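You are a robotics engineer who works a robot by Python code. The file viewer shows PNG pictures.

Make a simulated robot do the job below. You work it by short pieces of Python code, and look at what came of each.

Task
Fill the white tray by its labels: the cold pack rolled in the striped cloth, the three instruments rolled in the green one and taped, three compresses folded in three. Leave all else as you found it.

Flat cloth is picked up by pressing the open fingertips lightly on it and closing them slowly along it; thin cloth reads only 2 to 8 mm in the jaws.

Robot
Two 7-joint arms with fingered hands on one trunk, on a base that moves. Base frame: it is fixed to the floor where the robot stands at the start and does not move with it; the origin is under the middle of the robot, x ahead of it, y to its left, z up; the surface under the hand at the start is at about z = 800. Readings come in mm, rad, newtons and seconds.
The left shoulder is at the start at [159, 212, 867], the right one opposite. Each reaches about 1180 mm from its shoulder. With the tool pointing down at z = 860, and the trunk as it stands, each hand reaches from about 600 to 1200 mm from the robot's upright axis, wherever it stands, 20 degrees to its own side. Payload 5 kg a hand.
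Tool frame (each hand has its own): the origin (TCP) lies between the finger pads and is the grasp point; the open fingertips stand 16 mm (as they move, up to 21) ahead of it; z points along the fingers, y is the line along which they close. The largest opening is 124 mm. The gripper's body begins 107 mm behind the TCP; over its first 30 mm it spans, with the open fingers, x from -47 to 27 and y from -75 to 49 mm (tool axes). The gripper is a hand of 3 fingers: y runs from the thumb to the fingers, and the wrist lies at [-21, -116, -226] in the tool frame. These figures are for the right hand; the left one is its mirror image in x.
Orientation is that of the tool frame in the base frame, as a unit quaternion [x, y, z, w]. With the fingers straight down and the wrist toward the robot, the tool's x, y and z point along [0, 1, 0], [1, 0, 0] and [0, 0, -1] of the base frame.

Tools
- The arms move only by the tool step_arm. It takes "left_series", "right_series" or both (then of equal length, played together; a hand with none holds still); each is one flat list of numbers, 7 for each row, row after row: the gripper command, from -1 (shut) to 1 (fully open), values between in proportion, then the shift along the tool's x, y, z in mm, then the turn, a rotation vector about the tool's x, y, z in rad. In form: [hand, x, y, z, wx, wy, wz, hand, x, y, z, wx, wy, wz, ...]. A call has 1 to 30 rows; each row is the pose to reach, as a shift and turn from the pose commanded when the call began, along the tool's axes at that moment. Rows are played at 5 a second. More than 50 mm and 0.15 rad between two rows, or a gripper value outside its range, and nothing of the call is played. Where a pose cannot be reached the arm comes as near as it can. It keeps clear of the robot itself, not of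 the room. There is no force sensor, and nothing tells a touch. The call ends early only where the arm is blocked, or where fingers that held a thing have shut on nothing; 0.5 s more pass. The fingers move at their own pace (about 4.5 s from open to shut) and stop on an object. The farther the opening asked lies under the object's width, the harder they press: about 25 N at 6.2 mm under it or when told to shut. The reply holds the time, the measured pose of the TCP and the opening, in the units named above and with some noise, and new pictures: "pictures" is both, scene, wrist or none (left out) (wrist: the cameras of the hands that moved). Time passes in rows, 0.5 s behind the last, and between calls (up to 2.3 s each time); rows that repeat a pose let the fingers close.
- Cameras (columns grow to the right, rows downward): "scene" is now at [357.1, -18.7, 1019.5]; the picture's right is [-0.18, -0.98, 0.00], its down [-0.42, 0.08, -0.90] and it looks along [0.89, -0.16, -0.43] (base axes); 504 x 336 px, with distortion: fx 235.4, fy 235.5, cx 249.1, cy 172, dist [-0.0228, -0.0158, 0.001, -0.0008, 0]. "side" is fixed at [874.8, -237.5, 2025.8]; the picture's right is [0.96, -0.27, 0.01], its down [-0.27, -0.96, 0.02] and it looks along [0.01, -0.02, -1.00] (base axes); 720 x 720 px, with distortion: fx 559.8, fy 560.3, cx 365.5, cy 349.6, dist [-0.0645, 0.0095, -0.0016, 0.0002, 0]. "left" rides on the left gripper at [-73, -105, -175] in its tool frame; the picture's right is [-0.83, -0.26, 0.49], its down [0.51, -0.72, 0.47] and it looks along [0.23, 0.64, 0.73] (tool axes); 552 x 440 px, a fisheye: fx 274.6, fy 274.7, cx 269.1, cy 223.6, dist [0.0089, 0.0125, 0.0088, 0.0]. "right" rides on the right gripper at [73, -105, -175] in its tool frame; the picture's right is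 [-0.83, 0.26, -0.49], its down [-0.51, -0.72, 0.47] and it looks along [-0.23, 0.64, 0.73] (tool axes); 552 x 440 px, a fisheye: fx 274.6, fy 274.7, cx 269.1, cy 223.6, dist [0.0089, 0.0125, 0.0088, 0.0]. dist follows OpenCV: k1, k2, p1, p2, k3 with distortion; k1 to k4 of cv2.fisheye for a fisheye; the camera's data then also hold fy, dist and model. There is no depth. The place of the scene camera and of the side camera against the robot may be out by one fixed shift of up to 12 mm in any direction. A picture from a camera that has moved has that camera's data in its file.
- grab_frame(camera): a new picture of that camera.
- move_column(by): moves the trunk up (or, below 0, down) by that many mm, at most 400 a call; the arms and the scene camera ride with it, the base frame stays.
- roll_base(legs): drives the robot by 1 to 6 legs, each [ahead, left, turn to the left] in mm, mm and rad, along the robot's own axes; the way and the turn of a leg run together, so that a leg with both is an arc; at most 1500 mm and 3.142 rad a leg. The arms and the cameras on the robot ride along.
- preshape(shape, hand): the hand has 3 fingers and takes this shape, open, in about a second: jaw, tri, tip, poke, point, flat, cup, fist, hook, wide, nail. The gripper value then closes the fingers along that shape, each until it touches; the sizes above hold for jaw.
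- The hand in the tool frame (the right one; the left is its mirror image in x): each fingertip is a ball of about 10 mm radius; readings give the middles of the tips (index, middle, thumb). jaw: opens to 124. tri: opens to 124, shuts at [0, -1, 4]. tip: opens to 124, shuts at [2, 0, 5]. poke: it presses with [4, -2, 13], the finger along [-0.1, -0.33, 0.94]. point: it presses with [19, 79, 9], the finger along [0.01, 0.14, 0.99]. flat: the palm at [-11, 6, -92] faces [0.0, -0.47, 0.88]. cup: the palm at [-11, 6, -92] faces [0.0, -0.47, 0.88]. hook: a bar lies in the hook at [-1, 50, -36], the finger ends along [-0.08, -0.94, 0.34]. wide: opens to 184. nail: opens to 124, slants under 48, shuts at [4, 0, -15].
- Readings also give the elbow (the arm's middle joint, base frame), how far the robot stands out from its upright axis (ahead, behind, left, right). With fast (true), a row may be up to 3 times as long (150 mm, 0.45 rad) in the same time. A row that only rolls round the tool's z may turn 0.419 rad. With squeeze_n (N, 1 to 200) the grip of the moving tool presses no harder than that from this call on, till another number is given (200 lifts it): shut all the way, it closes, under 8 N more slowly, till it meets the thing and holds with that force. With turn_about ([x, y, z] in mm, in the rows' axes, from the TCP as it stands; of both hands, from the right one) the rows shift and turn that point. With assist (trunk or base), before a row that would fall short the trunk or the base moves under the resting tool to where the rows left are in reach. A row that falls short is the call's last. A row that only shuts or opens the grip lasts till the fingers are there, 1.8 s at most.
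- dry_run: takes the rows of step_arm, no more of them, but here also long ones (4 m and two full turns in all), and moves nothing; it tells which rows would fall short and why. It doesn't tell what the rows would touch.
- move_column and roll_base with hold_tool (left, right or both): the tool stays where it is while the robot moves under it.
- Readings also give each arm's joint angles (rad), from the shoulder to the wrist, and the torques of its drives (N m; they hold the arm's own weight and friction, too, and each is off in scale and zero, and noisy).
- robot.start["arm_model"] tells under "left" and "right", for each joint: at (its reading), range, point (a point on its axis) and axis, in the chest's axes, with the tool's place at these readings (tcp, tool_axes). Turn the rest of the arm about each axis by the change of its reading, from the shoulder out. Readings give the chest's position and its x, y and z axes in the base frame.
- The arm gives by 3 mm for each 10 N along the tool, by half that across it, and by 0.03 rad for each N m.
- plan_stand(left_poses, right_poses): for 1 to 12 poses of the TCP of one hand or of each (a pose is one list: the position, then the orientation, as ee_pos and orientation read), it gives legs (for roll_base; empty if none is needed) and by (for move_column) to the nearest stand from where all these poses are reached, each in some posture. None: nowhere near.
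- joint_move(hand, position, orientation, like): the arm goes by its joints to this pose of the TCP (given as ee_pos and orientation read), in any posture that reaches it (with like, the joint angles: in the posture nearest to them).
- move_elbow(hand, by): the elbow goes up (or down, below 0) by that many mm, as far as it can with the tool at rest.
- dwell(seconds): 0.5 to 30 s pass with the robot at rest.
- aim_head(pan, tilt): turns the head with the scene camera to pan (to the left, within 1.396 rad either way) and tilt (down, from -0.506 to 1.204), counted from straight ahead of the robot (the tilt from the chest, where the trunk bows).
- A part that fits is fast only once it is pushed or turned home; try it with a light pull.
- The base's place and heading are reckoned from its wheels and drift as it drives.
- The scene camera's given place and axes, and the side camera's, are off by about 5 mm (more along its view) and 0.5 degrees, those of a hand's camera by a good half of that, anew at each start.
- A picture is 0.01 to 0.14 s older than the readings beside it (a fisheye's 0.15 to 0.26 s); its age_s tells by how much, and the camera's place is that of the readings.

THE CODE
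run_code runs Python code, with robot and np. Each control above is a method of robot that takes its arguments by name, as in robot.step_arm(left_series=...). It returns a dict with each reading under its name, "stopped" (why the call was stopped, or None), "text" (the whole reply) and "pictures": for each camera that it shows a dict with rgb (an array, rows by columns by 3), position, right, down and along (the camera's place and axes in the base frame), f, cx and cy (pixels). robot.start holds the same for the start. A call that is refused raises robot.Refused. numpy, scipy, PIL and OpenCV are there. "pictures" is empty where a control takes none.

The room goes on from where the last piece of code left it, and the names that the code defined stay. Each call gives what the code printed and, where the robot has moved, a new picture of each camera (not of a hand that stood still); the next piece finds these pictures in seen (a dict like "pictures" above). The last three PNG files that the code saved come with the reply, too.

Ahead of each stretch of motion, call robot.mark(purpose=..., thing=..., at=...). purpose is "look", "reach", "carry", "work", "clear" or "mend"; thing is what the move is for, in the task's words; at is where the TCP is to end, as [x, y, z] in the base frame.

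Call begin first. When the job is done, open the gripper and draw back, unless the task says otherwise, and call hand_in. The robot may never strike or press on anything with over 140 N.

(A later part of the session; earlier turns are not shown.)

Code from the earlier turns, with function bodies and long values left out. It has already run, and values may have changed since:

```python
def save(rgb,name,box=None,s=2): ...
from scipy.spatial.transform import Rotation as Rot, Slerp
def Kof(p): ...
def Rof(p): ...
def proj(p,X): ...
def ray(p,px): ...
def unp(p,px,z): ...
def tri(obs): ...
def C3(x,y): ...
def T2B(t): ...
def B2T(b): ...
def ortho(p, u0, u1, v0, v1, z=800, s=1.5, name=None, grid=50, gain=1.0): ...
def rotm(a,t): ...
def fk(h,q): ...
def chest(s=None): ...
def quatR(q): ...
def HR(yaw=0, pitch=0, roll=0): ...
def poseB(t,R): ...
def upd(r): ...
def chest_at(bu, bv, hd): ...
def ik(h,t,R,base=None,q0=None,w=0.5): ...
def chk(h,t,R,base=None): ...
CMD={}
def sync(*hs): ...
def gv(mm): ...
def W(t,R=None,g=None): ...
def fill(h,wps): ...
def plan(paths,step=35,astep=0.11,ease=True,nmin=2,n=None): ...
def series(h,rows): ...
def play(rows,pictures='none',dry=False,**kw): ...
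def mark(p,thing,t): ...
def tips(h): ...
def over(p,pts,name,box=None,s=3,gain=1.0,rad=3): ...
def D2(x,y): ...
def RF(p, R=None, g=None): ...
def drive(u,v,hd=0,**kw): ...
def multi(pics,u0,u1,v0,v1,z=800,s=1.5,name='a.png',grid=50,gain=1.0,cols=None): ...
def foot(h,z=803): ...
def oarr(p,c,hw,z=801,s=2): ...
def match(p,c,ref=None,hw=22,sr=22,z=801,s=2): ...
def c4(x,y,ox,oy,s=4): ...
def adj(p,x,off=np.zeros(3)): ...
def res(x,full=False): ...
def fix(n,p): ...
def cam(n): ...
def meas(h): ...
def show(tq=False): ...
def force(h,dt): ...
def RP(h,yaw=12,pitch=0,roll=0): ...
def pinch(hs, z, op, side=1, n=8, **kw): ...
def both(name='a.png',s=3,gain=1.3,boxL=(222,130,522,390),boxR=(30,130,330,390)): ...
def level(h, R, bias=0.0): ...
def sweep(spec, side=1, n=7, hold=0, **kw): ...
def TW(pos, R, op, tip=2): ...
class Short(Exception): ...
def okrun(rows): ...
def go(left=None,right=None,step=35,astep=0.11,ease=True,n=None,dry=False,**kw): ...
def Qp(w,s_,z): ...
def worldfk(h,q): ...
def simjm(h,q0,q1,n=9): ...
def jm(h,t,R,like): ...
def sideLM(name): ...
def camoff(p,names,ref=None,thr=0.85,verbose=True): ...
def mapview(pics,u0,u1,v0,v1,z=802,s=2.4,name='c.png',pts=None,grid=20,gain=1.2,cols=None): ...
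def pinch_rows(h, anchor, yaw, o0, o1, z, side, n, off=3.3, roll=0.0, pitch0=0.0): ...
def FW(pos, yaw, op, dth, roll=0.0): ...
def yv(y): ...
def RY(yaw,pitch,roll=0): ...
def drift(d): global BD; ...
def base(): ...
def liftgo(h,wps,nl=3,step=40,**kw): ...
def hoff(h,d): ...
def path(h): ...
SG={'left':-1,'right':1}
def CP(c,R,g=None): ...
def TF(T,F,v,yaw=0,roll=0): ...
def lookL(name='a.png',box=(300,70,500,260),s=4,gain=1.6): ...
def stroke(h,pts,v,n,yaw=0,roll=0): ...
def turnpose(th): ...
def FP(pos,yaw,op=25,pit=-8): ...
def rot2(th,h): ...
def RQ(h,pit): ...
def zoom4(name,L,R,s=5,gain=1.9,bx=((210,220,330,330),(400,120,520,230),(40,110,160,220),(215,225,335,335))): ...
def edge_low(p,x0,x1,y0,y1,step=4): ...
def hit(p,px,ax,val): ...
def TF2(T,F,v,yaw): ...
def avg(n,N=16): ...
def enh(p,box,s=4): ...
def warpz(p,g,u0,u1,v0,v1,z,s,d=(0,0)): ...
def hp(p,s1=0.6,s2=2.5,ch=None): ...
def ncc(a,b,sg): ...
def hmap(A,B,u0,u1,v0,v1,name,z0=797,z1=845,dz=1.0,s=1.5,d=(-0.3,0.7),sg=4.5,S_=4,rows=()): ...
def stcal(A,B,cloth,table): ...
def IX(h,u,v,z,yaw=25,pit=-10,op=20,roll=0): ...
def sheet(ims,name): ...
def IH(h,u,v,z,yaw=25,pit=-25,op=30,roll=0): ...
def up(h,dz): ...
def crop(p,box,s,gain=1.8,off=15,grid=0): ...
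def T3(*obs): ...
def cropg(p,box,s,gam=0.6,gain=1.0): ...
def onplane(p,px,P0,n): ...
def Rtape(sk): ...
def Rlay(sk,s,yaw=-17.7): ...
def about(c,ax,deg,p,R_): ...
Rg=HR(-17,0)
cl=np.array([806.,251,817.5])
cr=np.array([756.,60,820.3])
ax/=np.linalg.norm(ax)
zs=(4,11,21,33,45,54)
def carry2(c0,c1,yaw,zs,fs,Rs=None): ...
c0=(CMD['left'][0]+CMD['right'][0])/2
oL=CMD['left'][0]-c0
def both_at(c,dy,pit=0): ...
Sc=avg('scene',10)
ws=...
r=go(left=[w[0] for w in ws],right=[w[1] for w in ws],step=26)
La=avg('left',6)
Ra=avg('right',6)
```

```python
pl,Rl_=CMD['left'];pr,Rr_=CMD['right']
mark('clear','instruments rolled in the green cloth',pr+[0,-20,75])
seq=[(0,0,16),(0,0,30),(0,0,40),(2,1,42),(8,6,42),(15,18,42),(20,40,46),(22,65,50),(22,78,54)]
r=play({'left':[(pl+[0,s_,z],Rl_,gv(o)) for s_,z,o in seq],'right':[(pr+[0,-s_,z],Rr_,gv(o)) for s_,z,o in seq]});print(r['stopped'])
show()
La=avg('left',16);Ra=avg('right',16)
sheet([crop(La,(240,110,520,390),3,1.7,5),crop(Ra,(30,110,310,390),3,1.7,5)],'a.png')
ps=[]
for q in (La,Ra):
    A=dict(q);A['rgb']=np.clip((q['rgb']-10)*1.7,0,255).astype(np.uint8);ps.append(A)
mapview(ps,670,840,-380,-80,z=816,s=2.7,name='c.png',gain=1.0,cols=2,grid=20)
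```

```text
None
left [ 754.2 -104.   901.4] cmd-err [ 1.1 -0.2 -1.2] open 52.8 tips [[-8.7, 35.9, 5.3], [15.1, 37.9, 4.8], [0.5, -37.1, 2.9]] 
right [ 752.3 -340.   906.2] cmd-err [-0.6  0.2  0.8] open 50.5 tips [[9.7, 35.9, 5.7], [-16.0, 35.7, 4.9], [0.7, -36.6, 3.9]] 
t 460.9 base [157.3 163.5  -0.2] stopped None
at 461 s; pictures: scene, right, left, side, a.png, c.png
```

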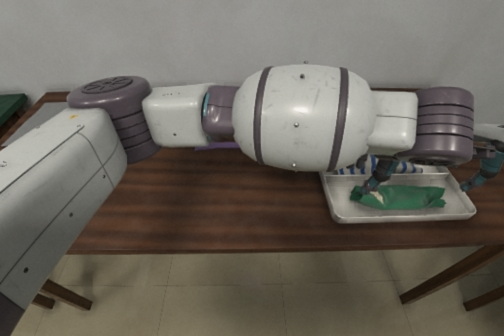

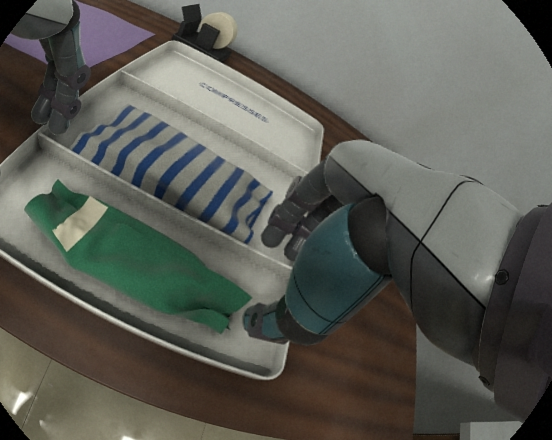

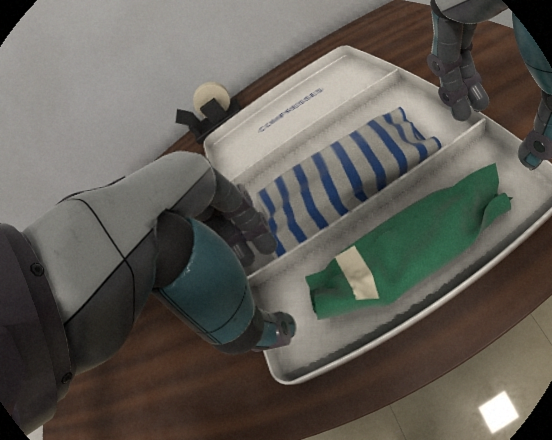

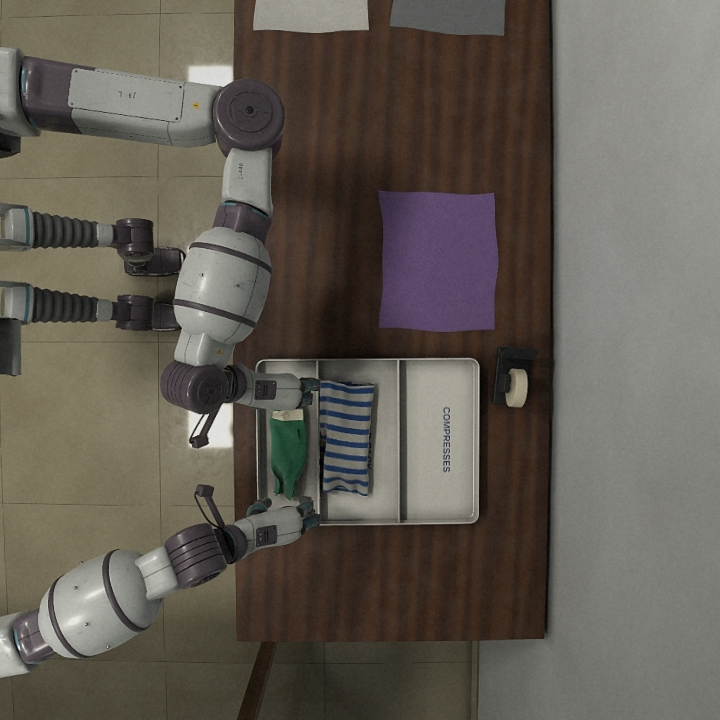

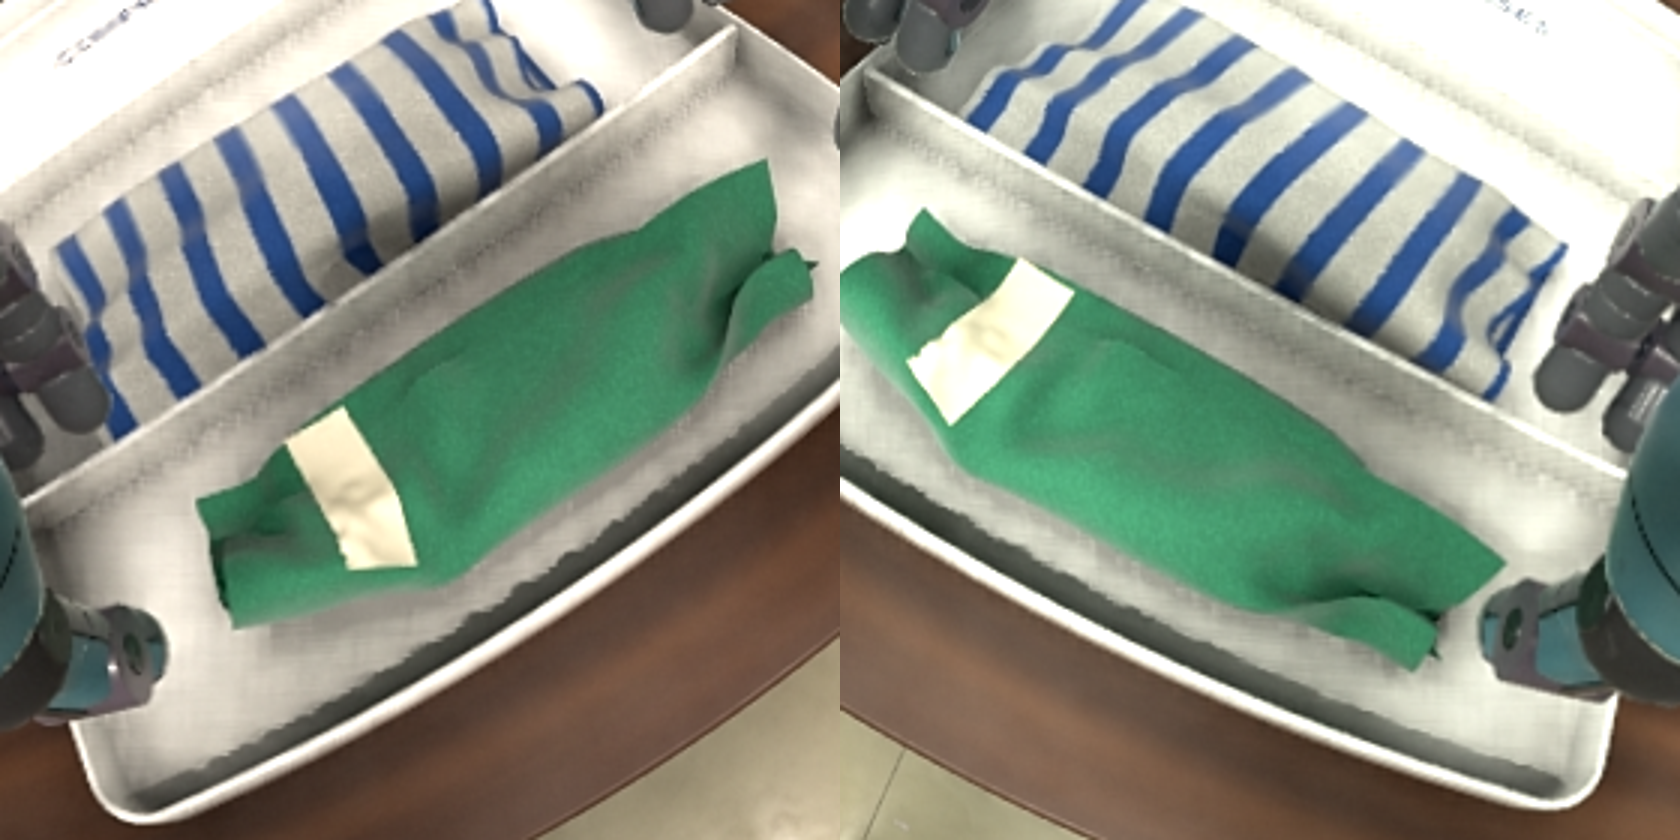

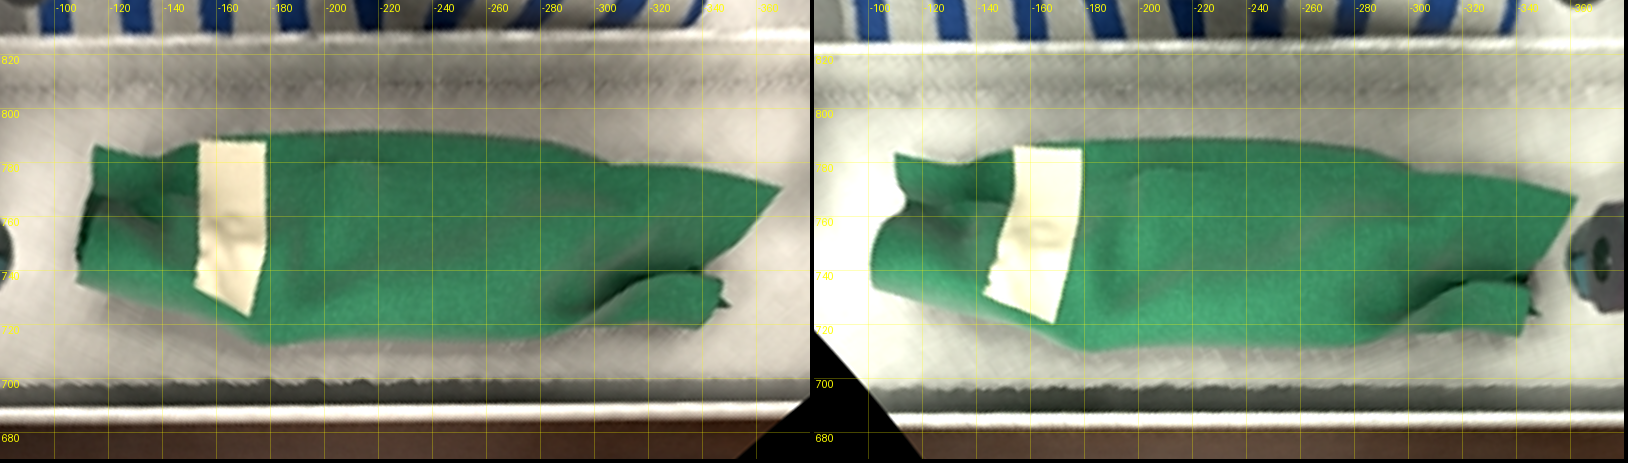

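```python
La=avg('left',40);Ra=avg('right',40)
d=stcal(La,Ra,(725,780,-280,-190),(820,900,-300,-150))
Z,Q=hmap(La,Ra,700,805,-360,-100,'c.png',z0=798,z1=845,dz=0.5,sg=2.5,d=d,rows=())
us=np.arange(710,800,4);print('u   ',' '.join('%3d'%u for u in us))
for v in (-130,-140,-146,-154,-160,-166,-172,-178,-185,-192,-200,-220,-240,-260,-280):
    print('%4d'%v,' '.join(('%3d'%round(Z[int((805-u)*1.5),int((-100-v)*1.5)]-803) if Q[int((805-u)*1.5),int((-100-v)*1.5)]>.4 else '  .') for u in us))
sheet([crop(La,(295,225,405,325),7.5,1.9,5,10),crop(Ra,(20,170,140,270),7.5,1.9,5,10)],'a.png')
```

```text
du (np.float32(0.69877356), np.float64(-2.5)) dv (np.float32(0.5358395), np.float64(6.0))
u   705 710 715 720 725 730 735 740 745 750 755 760 765 770 775 780 785 790 795 800
u    710 714 718 722 726 730 734 738 742 746 750 754 758 762 766 770 774 778 782 786 790 794 798
-130  -5  10   .  27  23   2  19  20  22  15  14  20  20  16  14  29  22  17  13  12  10   4   4
-140  -5   .  -4  -5  -5  -5  22  22  20  16  13  20  13  10  21  16   8   2   3   0  -5  -5  -5
-146  -5   .   4   0  -1  -2  21  20  18  15  12  10  11  10  24  16   6  -2  -5  -5  -5  -5  -5
-154  -2  -5   .   4   4  20  19  18  17  14  12  10   8   6   2  -1  -4  -5  -5  -5  -5  -5  -5
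-160  -5   .   .   3  16  18  18  17  16  14  12  10   6   4   2  -2  -5  -5  -5  -5  -5  -2  -2
-166  -4   .  -5   8  10  12  14  -4  12  12  11   8   6   4   2   0  -4  -5  14   6  -5  -5  -4
-172   .   .   .   6   6   6   5   5   6   6   6   5   4   1  -1  -3  -4  -5  -5  -5  -5  -5  -5
-178  -5  -5  -5  -2   4   4   5   5   5   6   6   4   2   0  -2  -4  -4  -5  -5  22  18  15  -5
-185  -4  -4  -2  -2   0   2   2   4   4   4   5   4   2   1  -1  -3  -4  -5  -5  -5  -5  -5   2
-192   0  -2  -5  -1   1   1   0  -1  -2  12  32   4   2   0  -1  -2  -3  41  31  26  20  14   6
-200  -5   2   2   0   2   2   1   0  -2  -3  -2  -2  -2  -2  15  42  41  42  24  23  18  11   8
-220  42  28   0  -1   2   4   4   4   2   .  -3  -4  -4  -5  -4  -5  38  32  22  31  26   6   6
-240  -5  31   2   2   2   4   5   6   4   3   2  -2  -5  -5  -5  42  36  28  21  16  13   8   7
-260  -5  32   0   1   4   4   6   6   6   6   5   4   0  -4  -4  40  32  24  20  12   6   2   2
-280  -5  13   8   0   0   0  32   6   8   9   9  39   9   7  10   4  27  22  16   9   3   2   1
at 461 s; pictures: c.png, a.png
```

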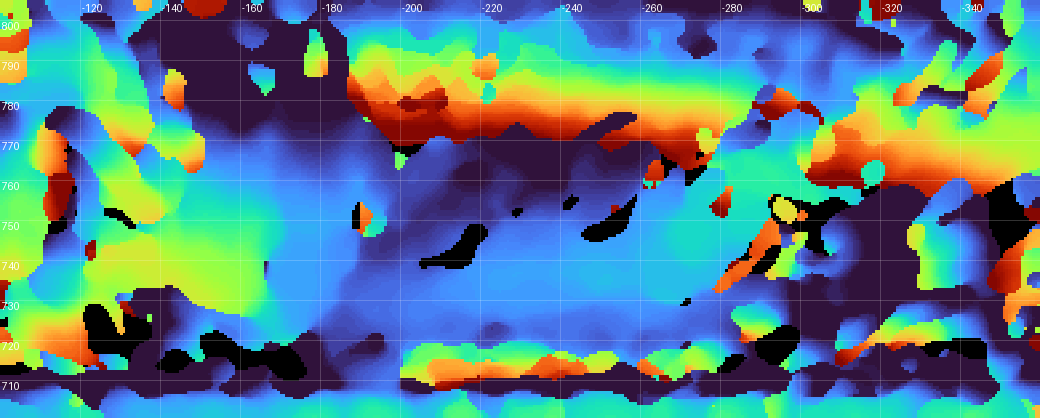

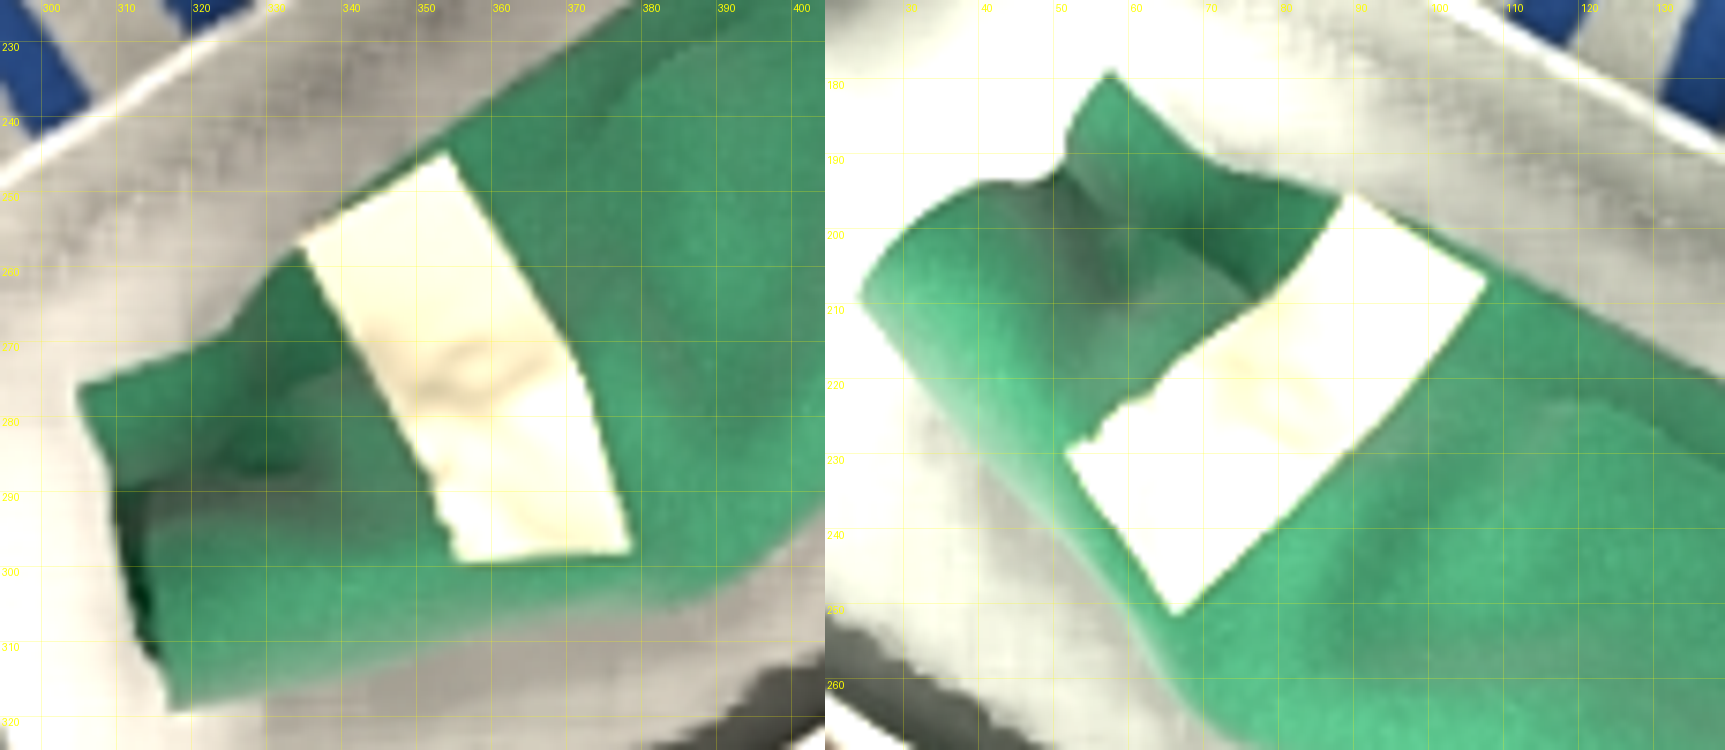

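```python
import linecache,re
ks=sorted([k for k in linecache.cache if re.match(r'code\d+$',k)],key=lambda k:int(k[4:]))
print(len(ks),ks[:3],ks[-3:])
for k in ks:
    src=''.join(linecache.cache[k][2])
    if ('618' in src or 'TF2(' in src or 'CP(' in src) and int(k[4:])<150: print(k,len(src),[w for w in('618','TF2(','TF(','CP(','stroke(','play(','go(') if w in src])
```

```text
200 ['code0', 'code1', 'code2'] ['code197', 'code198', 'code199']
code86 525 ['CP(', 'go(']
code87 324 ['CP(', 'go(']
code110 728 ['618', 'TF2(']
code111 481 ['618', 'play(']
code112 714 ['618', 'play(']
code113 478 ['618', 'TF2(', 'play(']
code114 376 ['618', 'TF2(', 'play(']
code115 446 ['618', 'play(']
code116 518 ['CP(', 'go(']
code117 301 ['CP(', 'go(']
at 461 s; pictures: none, as the robot has not moved
```

```python
qL=np.array([2.0,0.4,-1.6,1.0,0.5,0.3,0.3]);
for b in ((50,0,0),(50,40,0),(50,80,0),(50,-60,0)):
    for h,t,R_ in (('left',[1150,-134,900],HR(-8,30)),('left',[1045,-134,825],HR(-8,25)),('left',[1130,-134,1070],HR(-8,30)),('right',[1150,-324,900],HR(8,30)),('left',[630,225,810],HR(-6,42)),('right',[630,35,810],HR(6,42)),('left',[940,265,825],HR(-8,-8)),('right',[940,75,825],HR(8,-8))):
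        q,e,a_,el=ik(h,np.array(t,float),R_,b);print(b[:2],h,t,'%.0f %.0f'%(e,a_),q.round(2).tolist(),el.round(0))
    print()
Sd=avg('side',10);B=dict(Sd);B['rgb']=np.clip(Sd['rgb']*1.5,0,255).astype(np.uint8)
mapview([B],920,1240,-20,360,z=801,s=2.6,name='c.png',gain=1.0)
```

```text
(50, 0) left [1150, -134, 900] 0 0 [1.94, 0.05, -1.53, 0.84, 0.35, -0.7, 1.22] [ 609.  204. 1087.]
(50, 0) left [1045, -134, 825] 0 0 [1.84, 0.19, -1.54, 1.21, 0.27, -0.92, 1.33] [ 594.  272. 1042.]
(50, 0) left [1130, -134, 1070] 0 0 [2.1, 0.12, -1.43, 1.01, 0.54, -0.88, 1.06] [ 616.  235. 1167.]
(50, 0) right [1150, -324, 900] 0 0 [1.87, 0.7, -1.41, 1.05, 0.85, -0.37, 0.61] [ 517. -490. 1085.]
(50, 0) left [630, 225, 810] 0 0 [1.33, 1.28, -1.59, 2.45, -0.69, -1.14, 1.81] [ 255.  662. 1052.]
(50, 0) right [630, 35, 810] 0 0 [1.01, 0.57, -1.27, 2.34, -0.7, -1.44, 1.24] [ 335. -438.  801.]
(50, 0) left [940, 265, 825] 0 0 [1.82, 0.79, -1.33, 1.45, 1.1, -1.12, 0.55] [ 483.  530. 1074.]
(50, 0) right [940, 75, 825] 0 0 [1.96, 0.3, -1.55, 1.31, 1.02, -1.19, 0.98] [ 600. -315. 1100.]

(50, 40) left [1150, -134, 900] 0 0 [1.94, -0.04, -1.54, 0.74, 0.36, -0.69, 1.23] [ 606.  201. 1090.]
(50, 40) left [1045, -134, 825] 0 0 [1.84, 0.12, -1.55, 1.14, 0.27, -0.92, 1.34] [ 598.  274. 1043.]
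(50, 40) left [1130, -134, 1070] 0 0 [2.11, 0.03, -1.45, 0.93, 0.54, -0.88, 1.08] [ 617.  236. 1173.]
(50, 40) right [1150, -324, 900] 0 0 [1.89, 0.73, -1.44, 1.01, 1.02, -0.32, 0.45] [ 511. -461. 1091.]
(50, 40) left [630, 225, 810] 0 0 [1.32, 1.18, -1.58, 2.46, -0.66, -1.23, 1.73] [ 285.  683. 1020.]
(50, 40) right [630, 35, 810] 0 0 [1.05, 0.68, -1.3, 2.38, -0.67, -1.42, 1.32] [ 334. -445.  834.]
(50, 40) left [940, 265, 825] 0 0 [1.83, 0.74, -1.35, 1.46, 1.07, -1.14, 0.62] [ 498.  553. 1074.]
(50, 40) right [940, 75, 825] 0 0 [1.96, 0.37, -1.55, 1.36, 1.02, -1.18, 0.95] [ 591. -308. 1100.]

(50, 80) left [1150, -134, 900] 0 0 [1.95, -0.14, -1.55, 0.61, 0.38, -0.66, 1.22] [ 599.  191. 1093.]
(50, 80) left [1045, -134, 825] 0 0 [1.85, 0.03, -1.55, 1.06, 0.28, -0.92, 1.35] [ 599.  274. 1045.]
(50, 80) left [1130, -134, 1070] 0 0 [2.12, -0.05, -1.48, 0.83, 0.55, -0.86, 1.09] [ 613.  233. 1179.]
(50, 80) right [1150, -324, 900] 0 0 [1.89, 0.75, -1.43, 0.95, 1.25, -0.29, 0.21] [ 505. -428. 1093.]
(50, 80) left [630, 225, 810] 0 0 [1.31, 1.08, -1.57, 2.46, -0.64, -1.31, 1.66] [314. 698. 986.]
(50, 80) right [630, 35, 810] 0 0 [1.1, 0.8, -1.35, 2.42, -0.65, -1.4, 1.41] [ 331. -448.  872.]
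(50, 80) left [940, 265, 825] 0 0 [1.84, 0.69, -1.37, 1.47, 1.05, -1.16, 0.68] [ 514.  573. 1073.]
(50, 80) right [940, 75, 825] 0 0 [1.95, 0.44, -1.54, 1.4, 1.03, -1.17, 0.92] [ 581. -300. 1100.]

(50, -60) left [1150, -134, 900] 0 0 [1.93, 0.17, -1.51, 0.96, 0.36, -0.69, 1.21] [ 606.  201. 1084.]
(50, -60) left [1045, -134, 825] 0 0 [1.83, 0.31, -1.53, 1.3, 0.28, -0.89, 1.31] [ 584.  265. 1041.]
(50, -60) left [1130, -134, 1070] 0 0 [2.08, 0.23, -1.41, 1.11, 0.55, -0.88, 1.03] [ 611.  228. 1160.]
(50, -60) right [1150, -324, 900] 0 0 [1.86, 0.65, -1.38, 1.1, 0.68, -0.44, 0.76] [ 529. -530. 1075.]
(50, -60) left [630, 225, 810] 0 0 [1.33, 1.42, -1.59, 2.41, -0.75, -1.02, 1.93] [ 211.  621. 1097.]
(50, -60) right [630, 35, 810] 0 0 [0.97, 0.41, -1.26, 2.26, -0.74, -1.45, 1.16] [ 334. -429.  766.]
(50, -60) left [940, 265, 825] 0 0 [1.8, 0.85, -1.3, 1.42, 1.15, -1.1, 0.44] [ 462.  492. 1075.]
(50, -60) right [940, 75, 825] 0 0 [1.96, 0.18, -1.56, 1.22, 1.01, -1.2, 1.0] [ 609. -321. 1100.]
at 461 s; pictures: c.png
```

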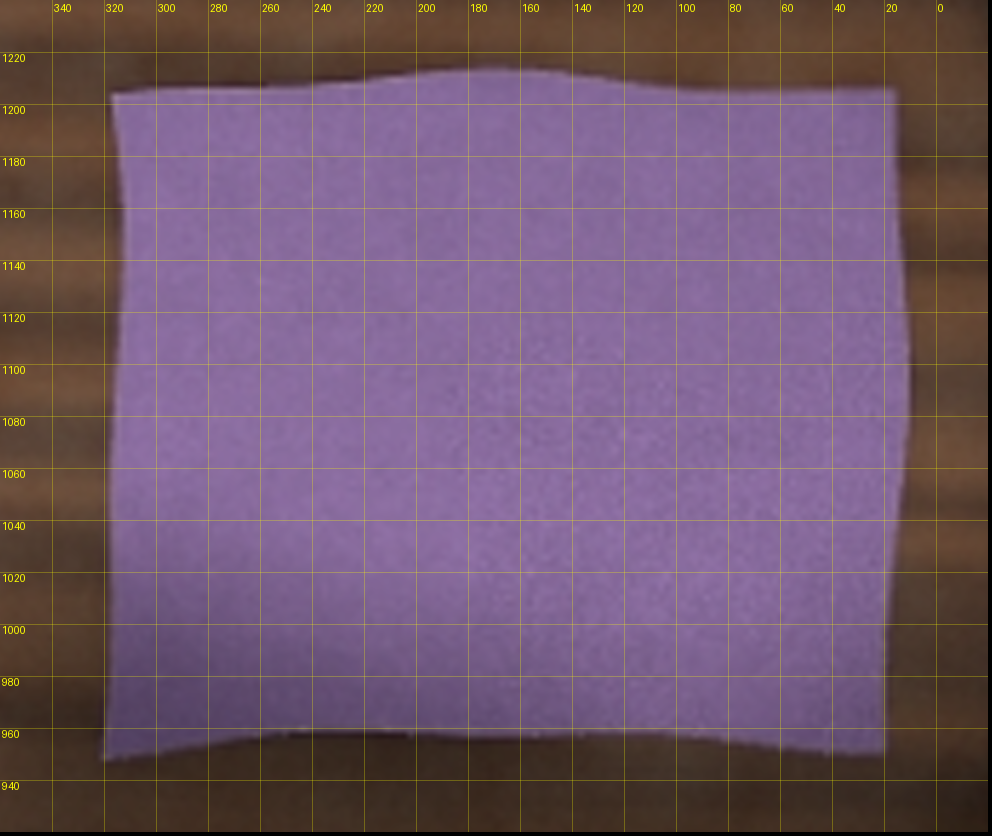

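```python
mark('reach','purple compress',[965,70,850])
r=drive(25,80,0)
def FT(h,F,v,pit,op,yaw=6): return TW([F[0],v,F[1]],HR(SG[h]*yaw,pit),op,0)
wl=[W([740,-60,915],HR(-4,-2),gv(50)),W([900,190,900],HR(-6,-8),gv(44)),FT('left',(996,850),264,-12,40)]
wr=[W([730,-290,925],HR(2,-2),gv(50)),W([890,-20,910],HR(6,-8),gv(44)),FT('right',(995,850),72,-12,40)]
go(left=wl,right=wr,step=40)
show();print(tips('left'),tips('right'))
La=avg('left',4);Ra=avg('right',4);Sd=avg('side',4)
LM=['p0','p1','p2','p3','t_cmp','t_cmp2','t_in','t_in2']
print(camoff(La,LM),camoff(Ra,LM))
ps=[]
for q in (La,Ra):
    A=dict(q);A['rgb']=np.clip((q['rgb']-10)*1.7,0,255).astype(np.uint8);ps.append(A)
mapview(ps,900,1100,-10,350,z=801,s=2.25,name='c.png',gain=1.0,cols=2,grid=20)
```

```text
left [968.1 267.9 860.5] cmd-err [ 0.2  1.  -0.6] open 41.0 tips [[-8.1, 28.9, 5.2], [15.8, 30.0, 5.1], [0.3, -31.0, 2.7]] 
right [967.8  68.1 860.3] cmd-err [ 0.9 -0.9 -0.8] open 40.7 tips [[9.0, 30.6, 5.3], [-16.1, 29.8, 4.7], [0.3, -31.9, 3.7]] 
t 466.7 base [22.8 76.5  0.3] stopped None
[[994.2 257.  849.4]
 [997.8 280.6 849.2]
 [937.4 271.5 864.4]] [[995.5  80.2 848.8]
 [997.5  55.2 849.5]
 [936.   65.  863.4]]
[('p2', [1.100000023841858, 1.7000000476837158]), ('p3', [15.0, 1.100000023841858])]
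[('p1', [-2.200000047683716, -0.6000000238418579])]
[-18.2   7.9  13. ] None
at 467 s; pictures: scene, right, left, side, c.png
```

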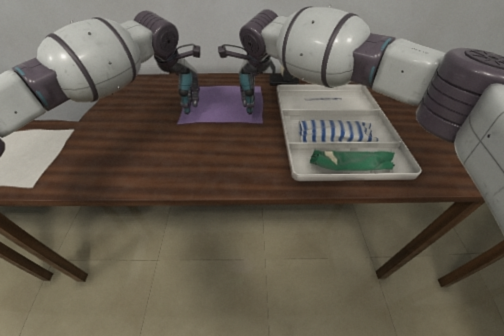

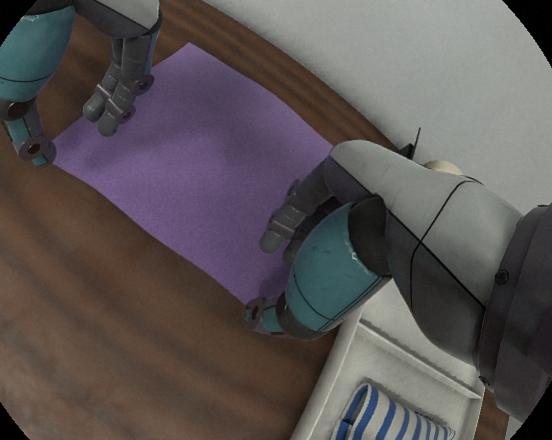

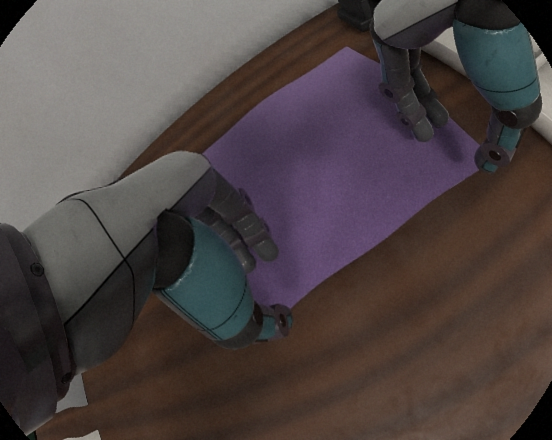

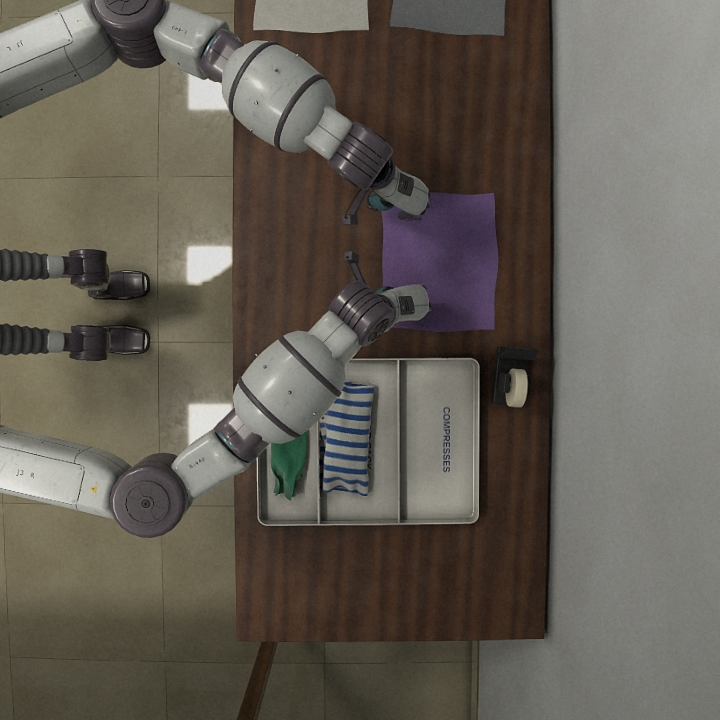

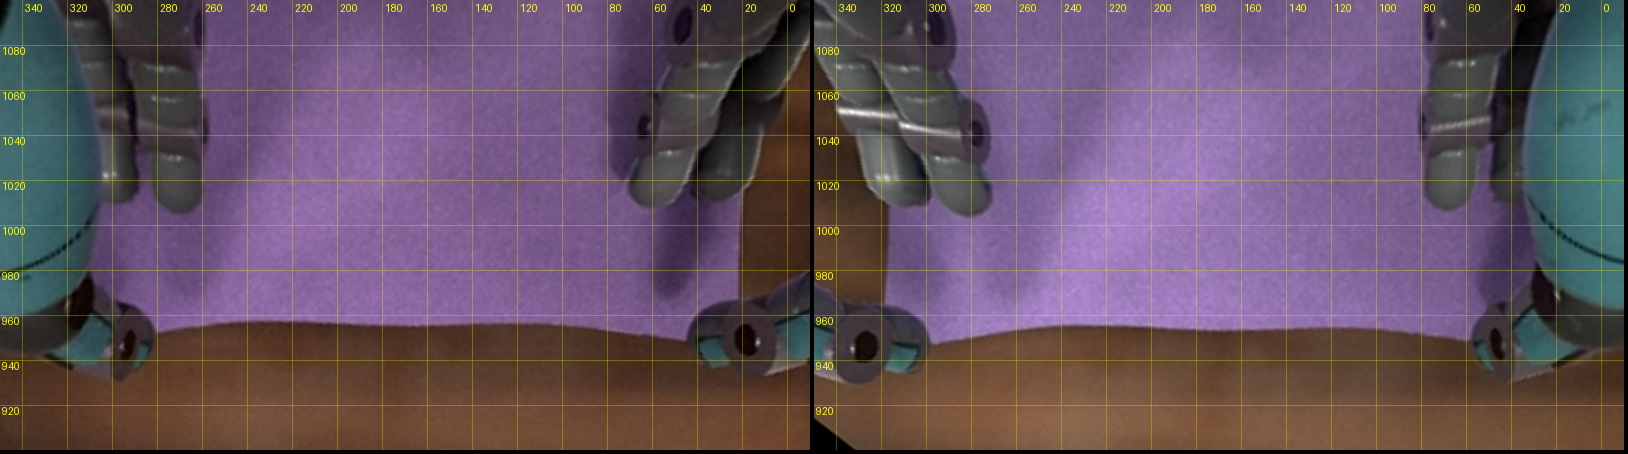

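```python
ZP={'left':809.5,'right':811}
mark('work','purple compress',[665,40,822])
wl=[FT('left',(995,822),264,-12,40),FT('left',(995,ZP['left']),264,-12,40)]
wr=[FT('right',(992,823),72,-12,40),FT('right',(992,ZP['right']),72,-12,40)]
go(left=wl,right=wr,step=12)
show();print(tips('left'),tips('right'))
wl=[FT('left',(850,ZP['left']),251,-12,40),FT('left',(692,ZP['left']),238,-9,40)]
wr=[FT('right',(848.5,ZP['right']),58,-12,40),FT('right',(692,ZP['right']),44,-9,40)]
go(left=wl,right=wr,step=26)
show();print(tips('left'),tips('right'))
La=avg('left',6);Ra=avg('right',6);Sd=avg('side',4)
ps=[]
for q in (La,Ra):
    A=dict(q);A['rgb']=np.clip((q['rgb']-10)*1.7,0,255).astype(np.uint8);ps.append(A)
mapview(ps,600,760,-30,310,z=799,s=2.4,name='c.png',gain=1.0,cols=2,grid=20)
```

```text
left [967.4 267.9 823.1] cmd-err [0.6 1.  2.5] open 41.0 tips [[-8.1, 28.9, 5.2], [15.8, 30.0, 5.1], [0.3, -31.0, 2.7]] 
right [966.   68.8 825.6] cmd-err [ 2.1 -0.3  3.5] open 40.7 tips [[9.3, 29.0, 5.1], [-16.1, 29.8, 4.7], [0.3, -31.9, 3.7]] 
t 467.9 base [22.9 76.5  0.3] stopped None
[[993.6 257.  812.1]
 [997.3 280.6 811.9]
 [936.8 271.5 826.9]] [[992.2  80.9 814.7]
 [995.7  55.7 814.9]
 [934.1  65.8 828.6]]
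left [664.7 240.6 822.2] cmd-err [ 1.4 -0.5  3.1] open 41.4 tips [[-9.0, 30.3, 5.5], [15.8, 30.0, 5.1], [0.3, -31.0, 2.7]] 
right [665.9  41.8 824. ] cmd-err [2.6 0.8 3.4] open 41.4 tips [[7.8, 28.5, 3.6], [-16.1, 29.8, 4.7], [0.3, -31.9, 3.7]] 
t 471.4 base [22.9 76.5  0.3] stopped None
[[692.9 228.5 812.6]
 [695.2 253.2 812.9]
 [633.9 244.1 823.9]] [[692.6  52.5 816.4]
 [696.3  28.9 815.1]
 [634.   38.7 825. ]]
at 471 s; pictures: scene, right, left, side, c.png
```

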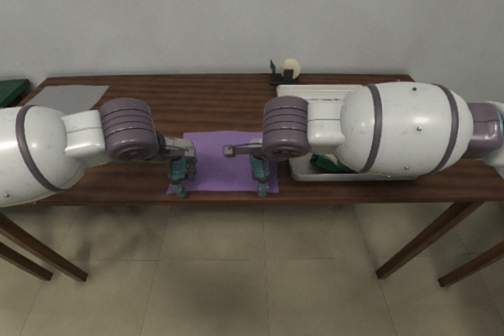

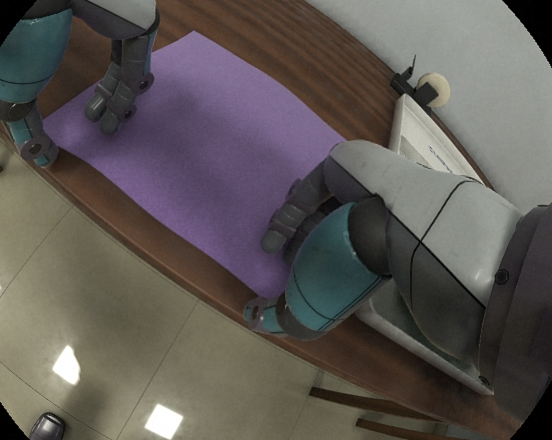

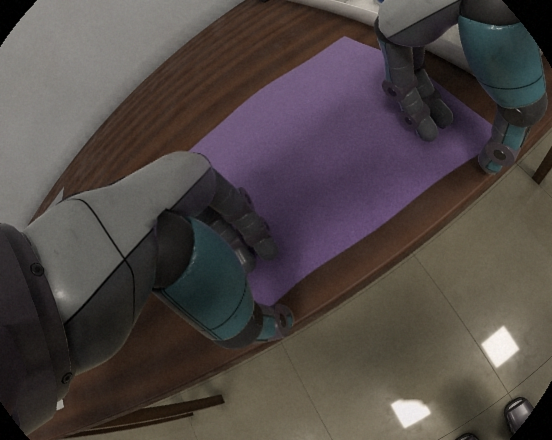

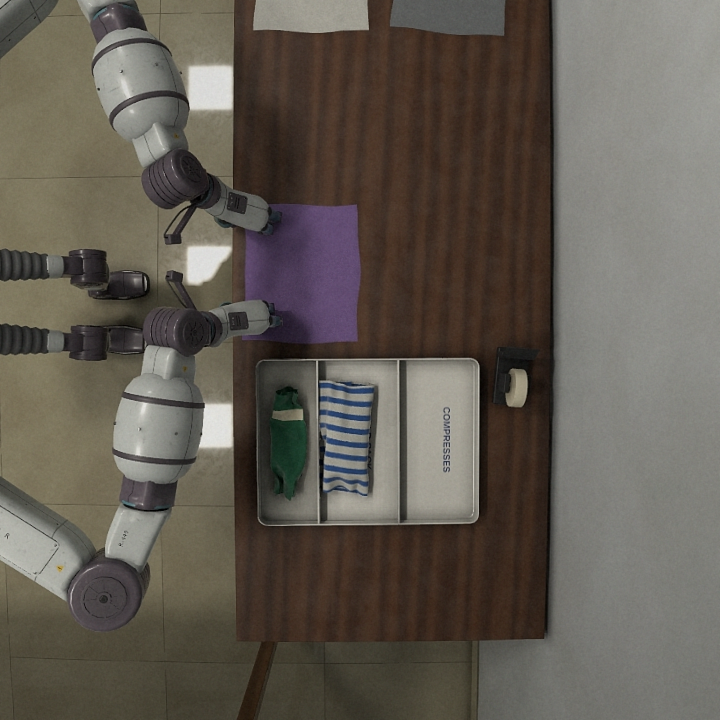

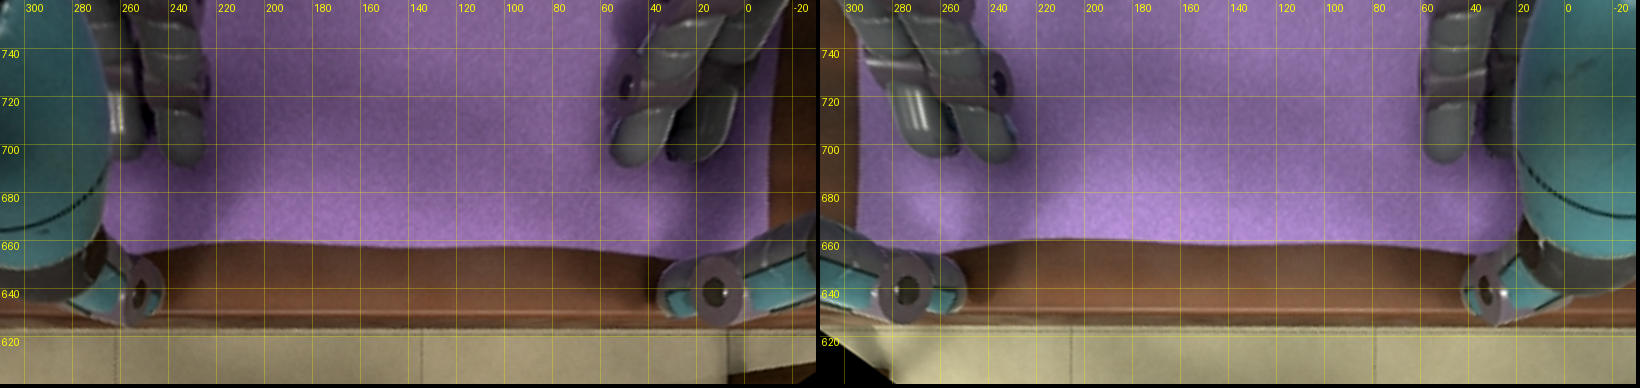

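```python
def feedrows(VF,E,zf0):
    seq=[((623,816),(683,0)),((617,808),(677,0.2)),((612.5,800),(672,0.4)),((610,793),(668.5,0.6)),((610,787),(665.5,0.8)),((613,784.5),(663,1)),((616,783.8),(660,1)),((617.6,783.8),(656,1)),((617.8,783.8),(652,1)),((617.6,784.2),(648.5,1)),((617,785),(645,1)),((616.5,785.7),(642,1))]
    rows={}
    for h in VF:
        rw=[]
        for T,(Fu,f) in seq:
            zf=zf0[h]+(808.8-zf0[h])*f
            w=TF2((T[0]+E[h]-630,T[1]),(Fu+E[h]-630,zf),0,6*SG[h])
            op=(w[2]+1)*62;fm=w[0]+w[1]@np.array([0,op/2+10,5.])
            rw.append((w[0]+[0,VF[h]-fm[1],0],w[1],w[2]))
        rows[h]=rw
    return rows
rows=feedrows({'left':238,'right':44},{'left':630,'right':631},ZP)
pr=[CMD['left']]+rows['left'];print([round(Rot.from_matrix(a[1]@b[1].T).magnitude(),3) for a,b in zip(pr[:-1],pr[1:])],[round((w[2]+1)*62) for w in rows['left']])
print(okrun(rows))
```

```text
[0.071, 0.131, 0.131, 0.114, 0.109, 0.078, 0.067, 0.063, 0.056, 0.043, 0.035, 0.034] [40, 40, 40, 40, 39, 35, 30, 25, 22, 19, 16, 14]
(True, 'every row is in reach')
at 471 s; pictures: scene, side
```

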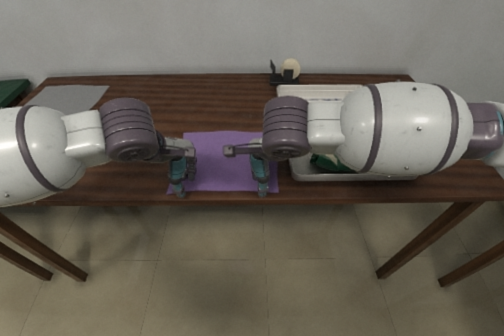

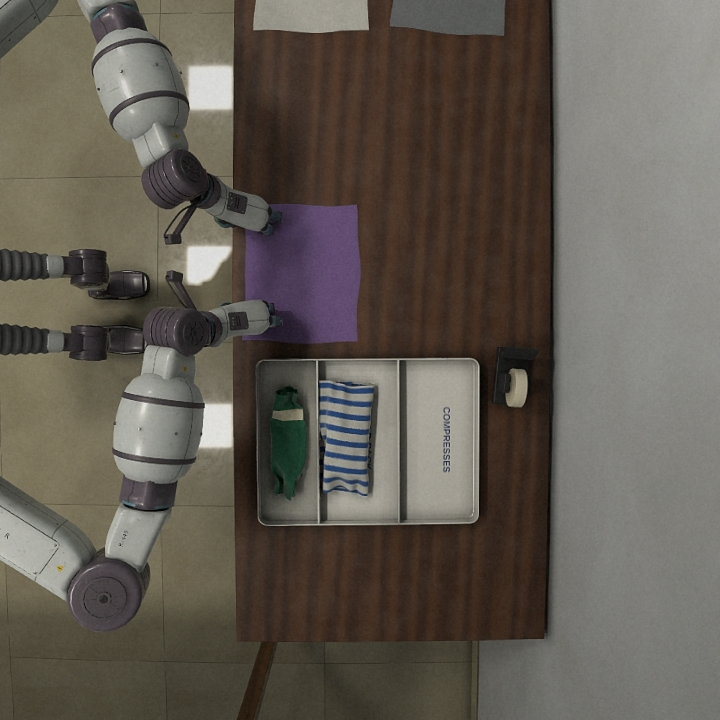

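```python
mark('reach','purple compress',rows['right'][-1][0])
r=play(rows,squeeze_n=20);print(r['stopped'])
show();print(tips('left'),tips('right'))
La=avg('left',8);Ra=avg('right',8)
zoom4('a.png',La,Ra,s=6,gain=1.9,bx=((210,220,330,330),(395,95,515,205),(35,100,155,210),(215,225,335,335)))
Sd=avg('side',6);Sc=avg('scene',6)
ps=[]
for q in (Sd,Sc):
    A=dict(q);A['rgb']=np.clip((q['rgb']-10)*1.7,0,255).astype(np.uint8);ps.append(A)
mapview(ps,580,700,-30,310,z=797,s=2.4,name='c.png',gain=1.0,cols=2,grid=20)
```

```text
None
left [626.3 240.3 800.4] cmd-err [-0.5  0.7 -0.5] open 27.0 tips [[-9.0, 23.0, 4.8], [15.9, 26.5, 5.6], [0.2, -20.6, 3.8]] 
right [628.9  43.5 801.4] cmd-err [1.1 1.1 0.5] open 28.1 tips [[7.7, 21.5, 5.2], [-14.1, 27.2, 5.0], [0.4, -20.8, 2.9]] 
t 474.3 base [22.8 76.5  0.3] stopped None
[[645.1 229.3 813.1]
 [650.7 253.7 815. ]
 [614.4 241.8 783.3]] [[647.   53.2 812.7]
 [653.2  31.9 816.9]
 [616.   42.4 784.8]]
at 482 s; pictures: scene, right, left, side, a.png, c.png
```

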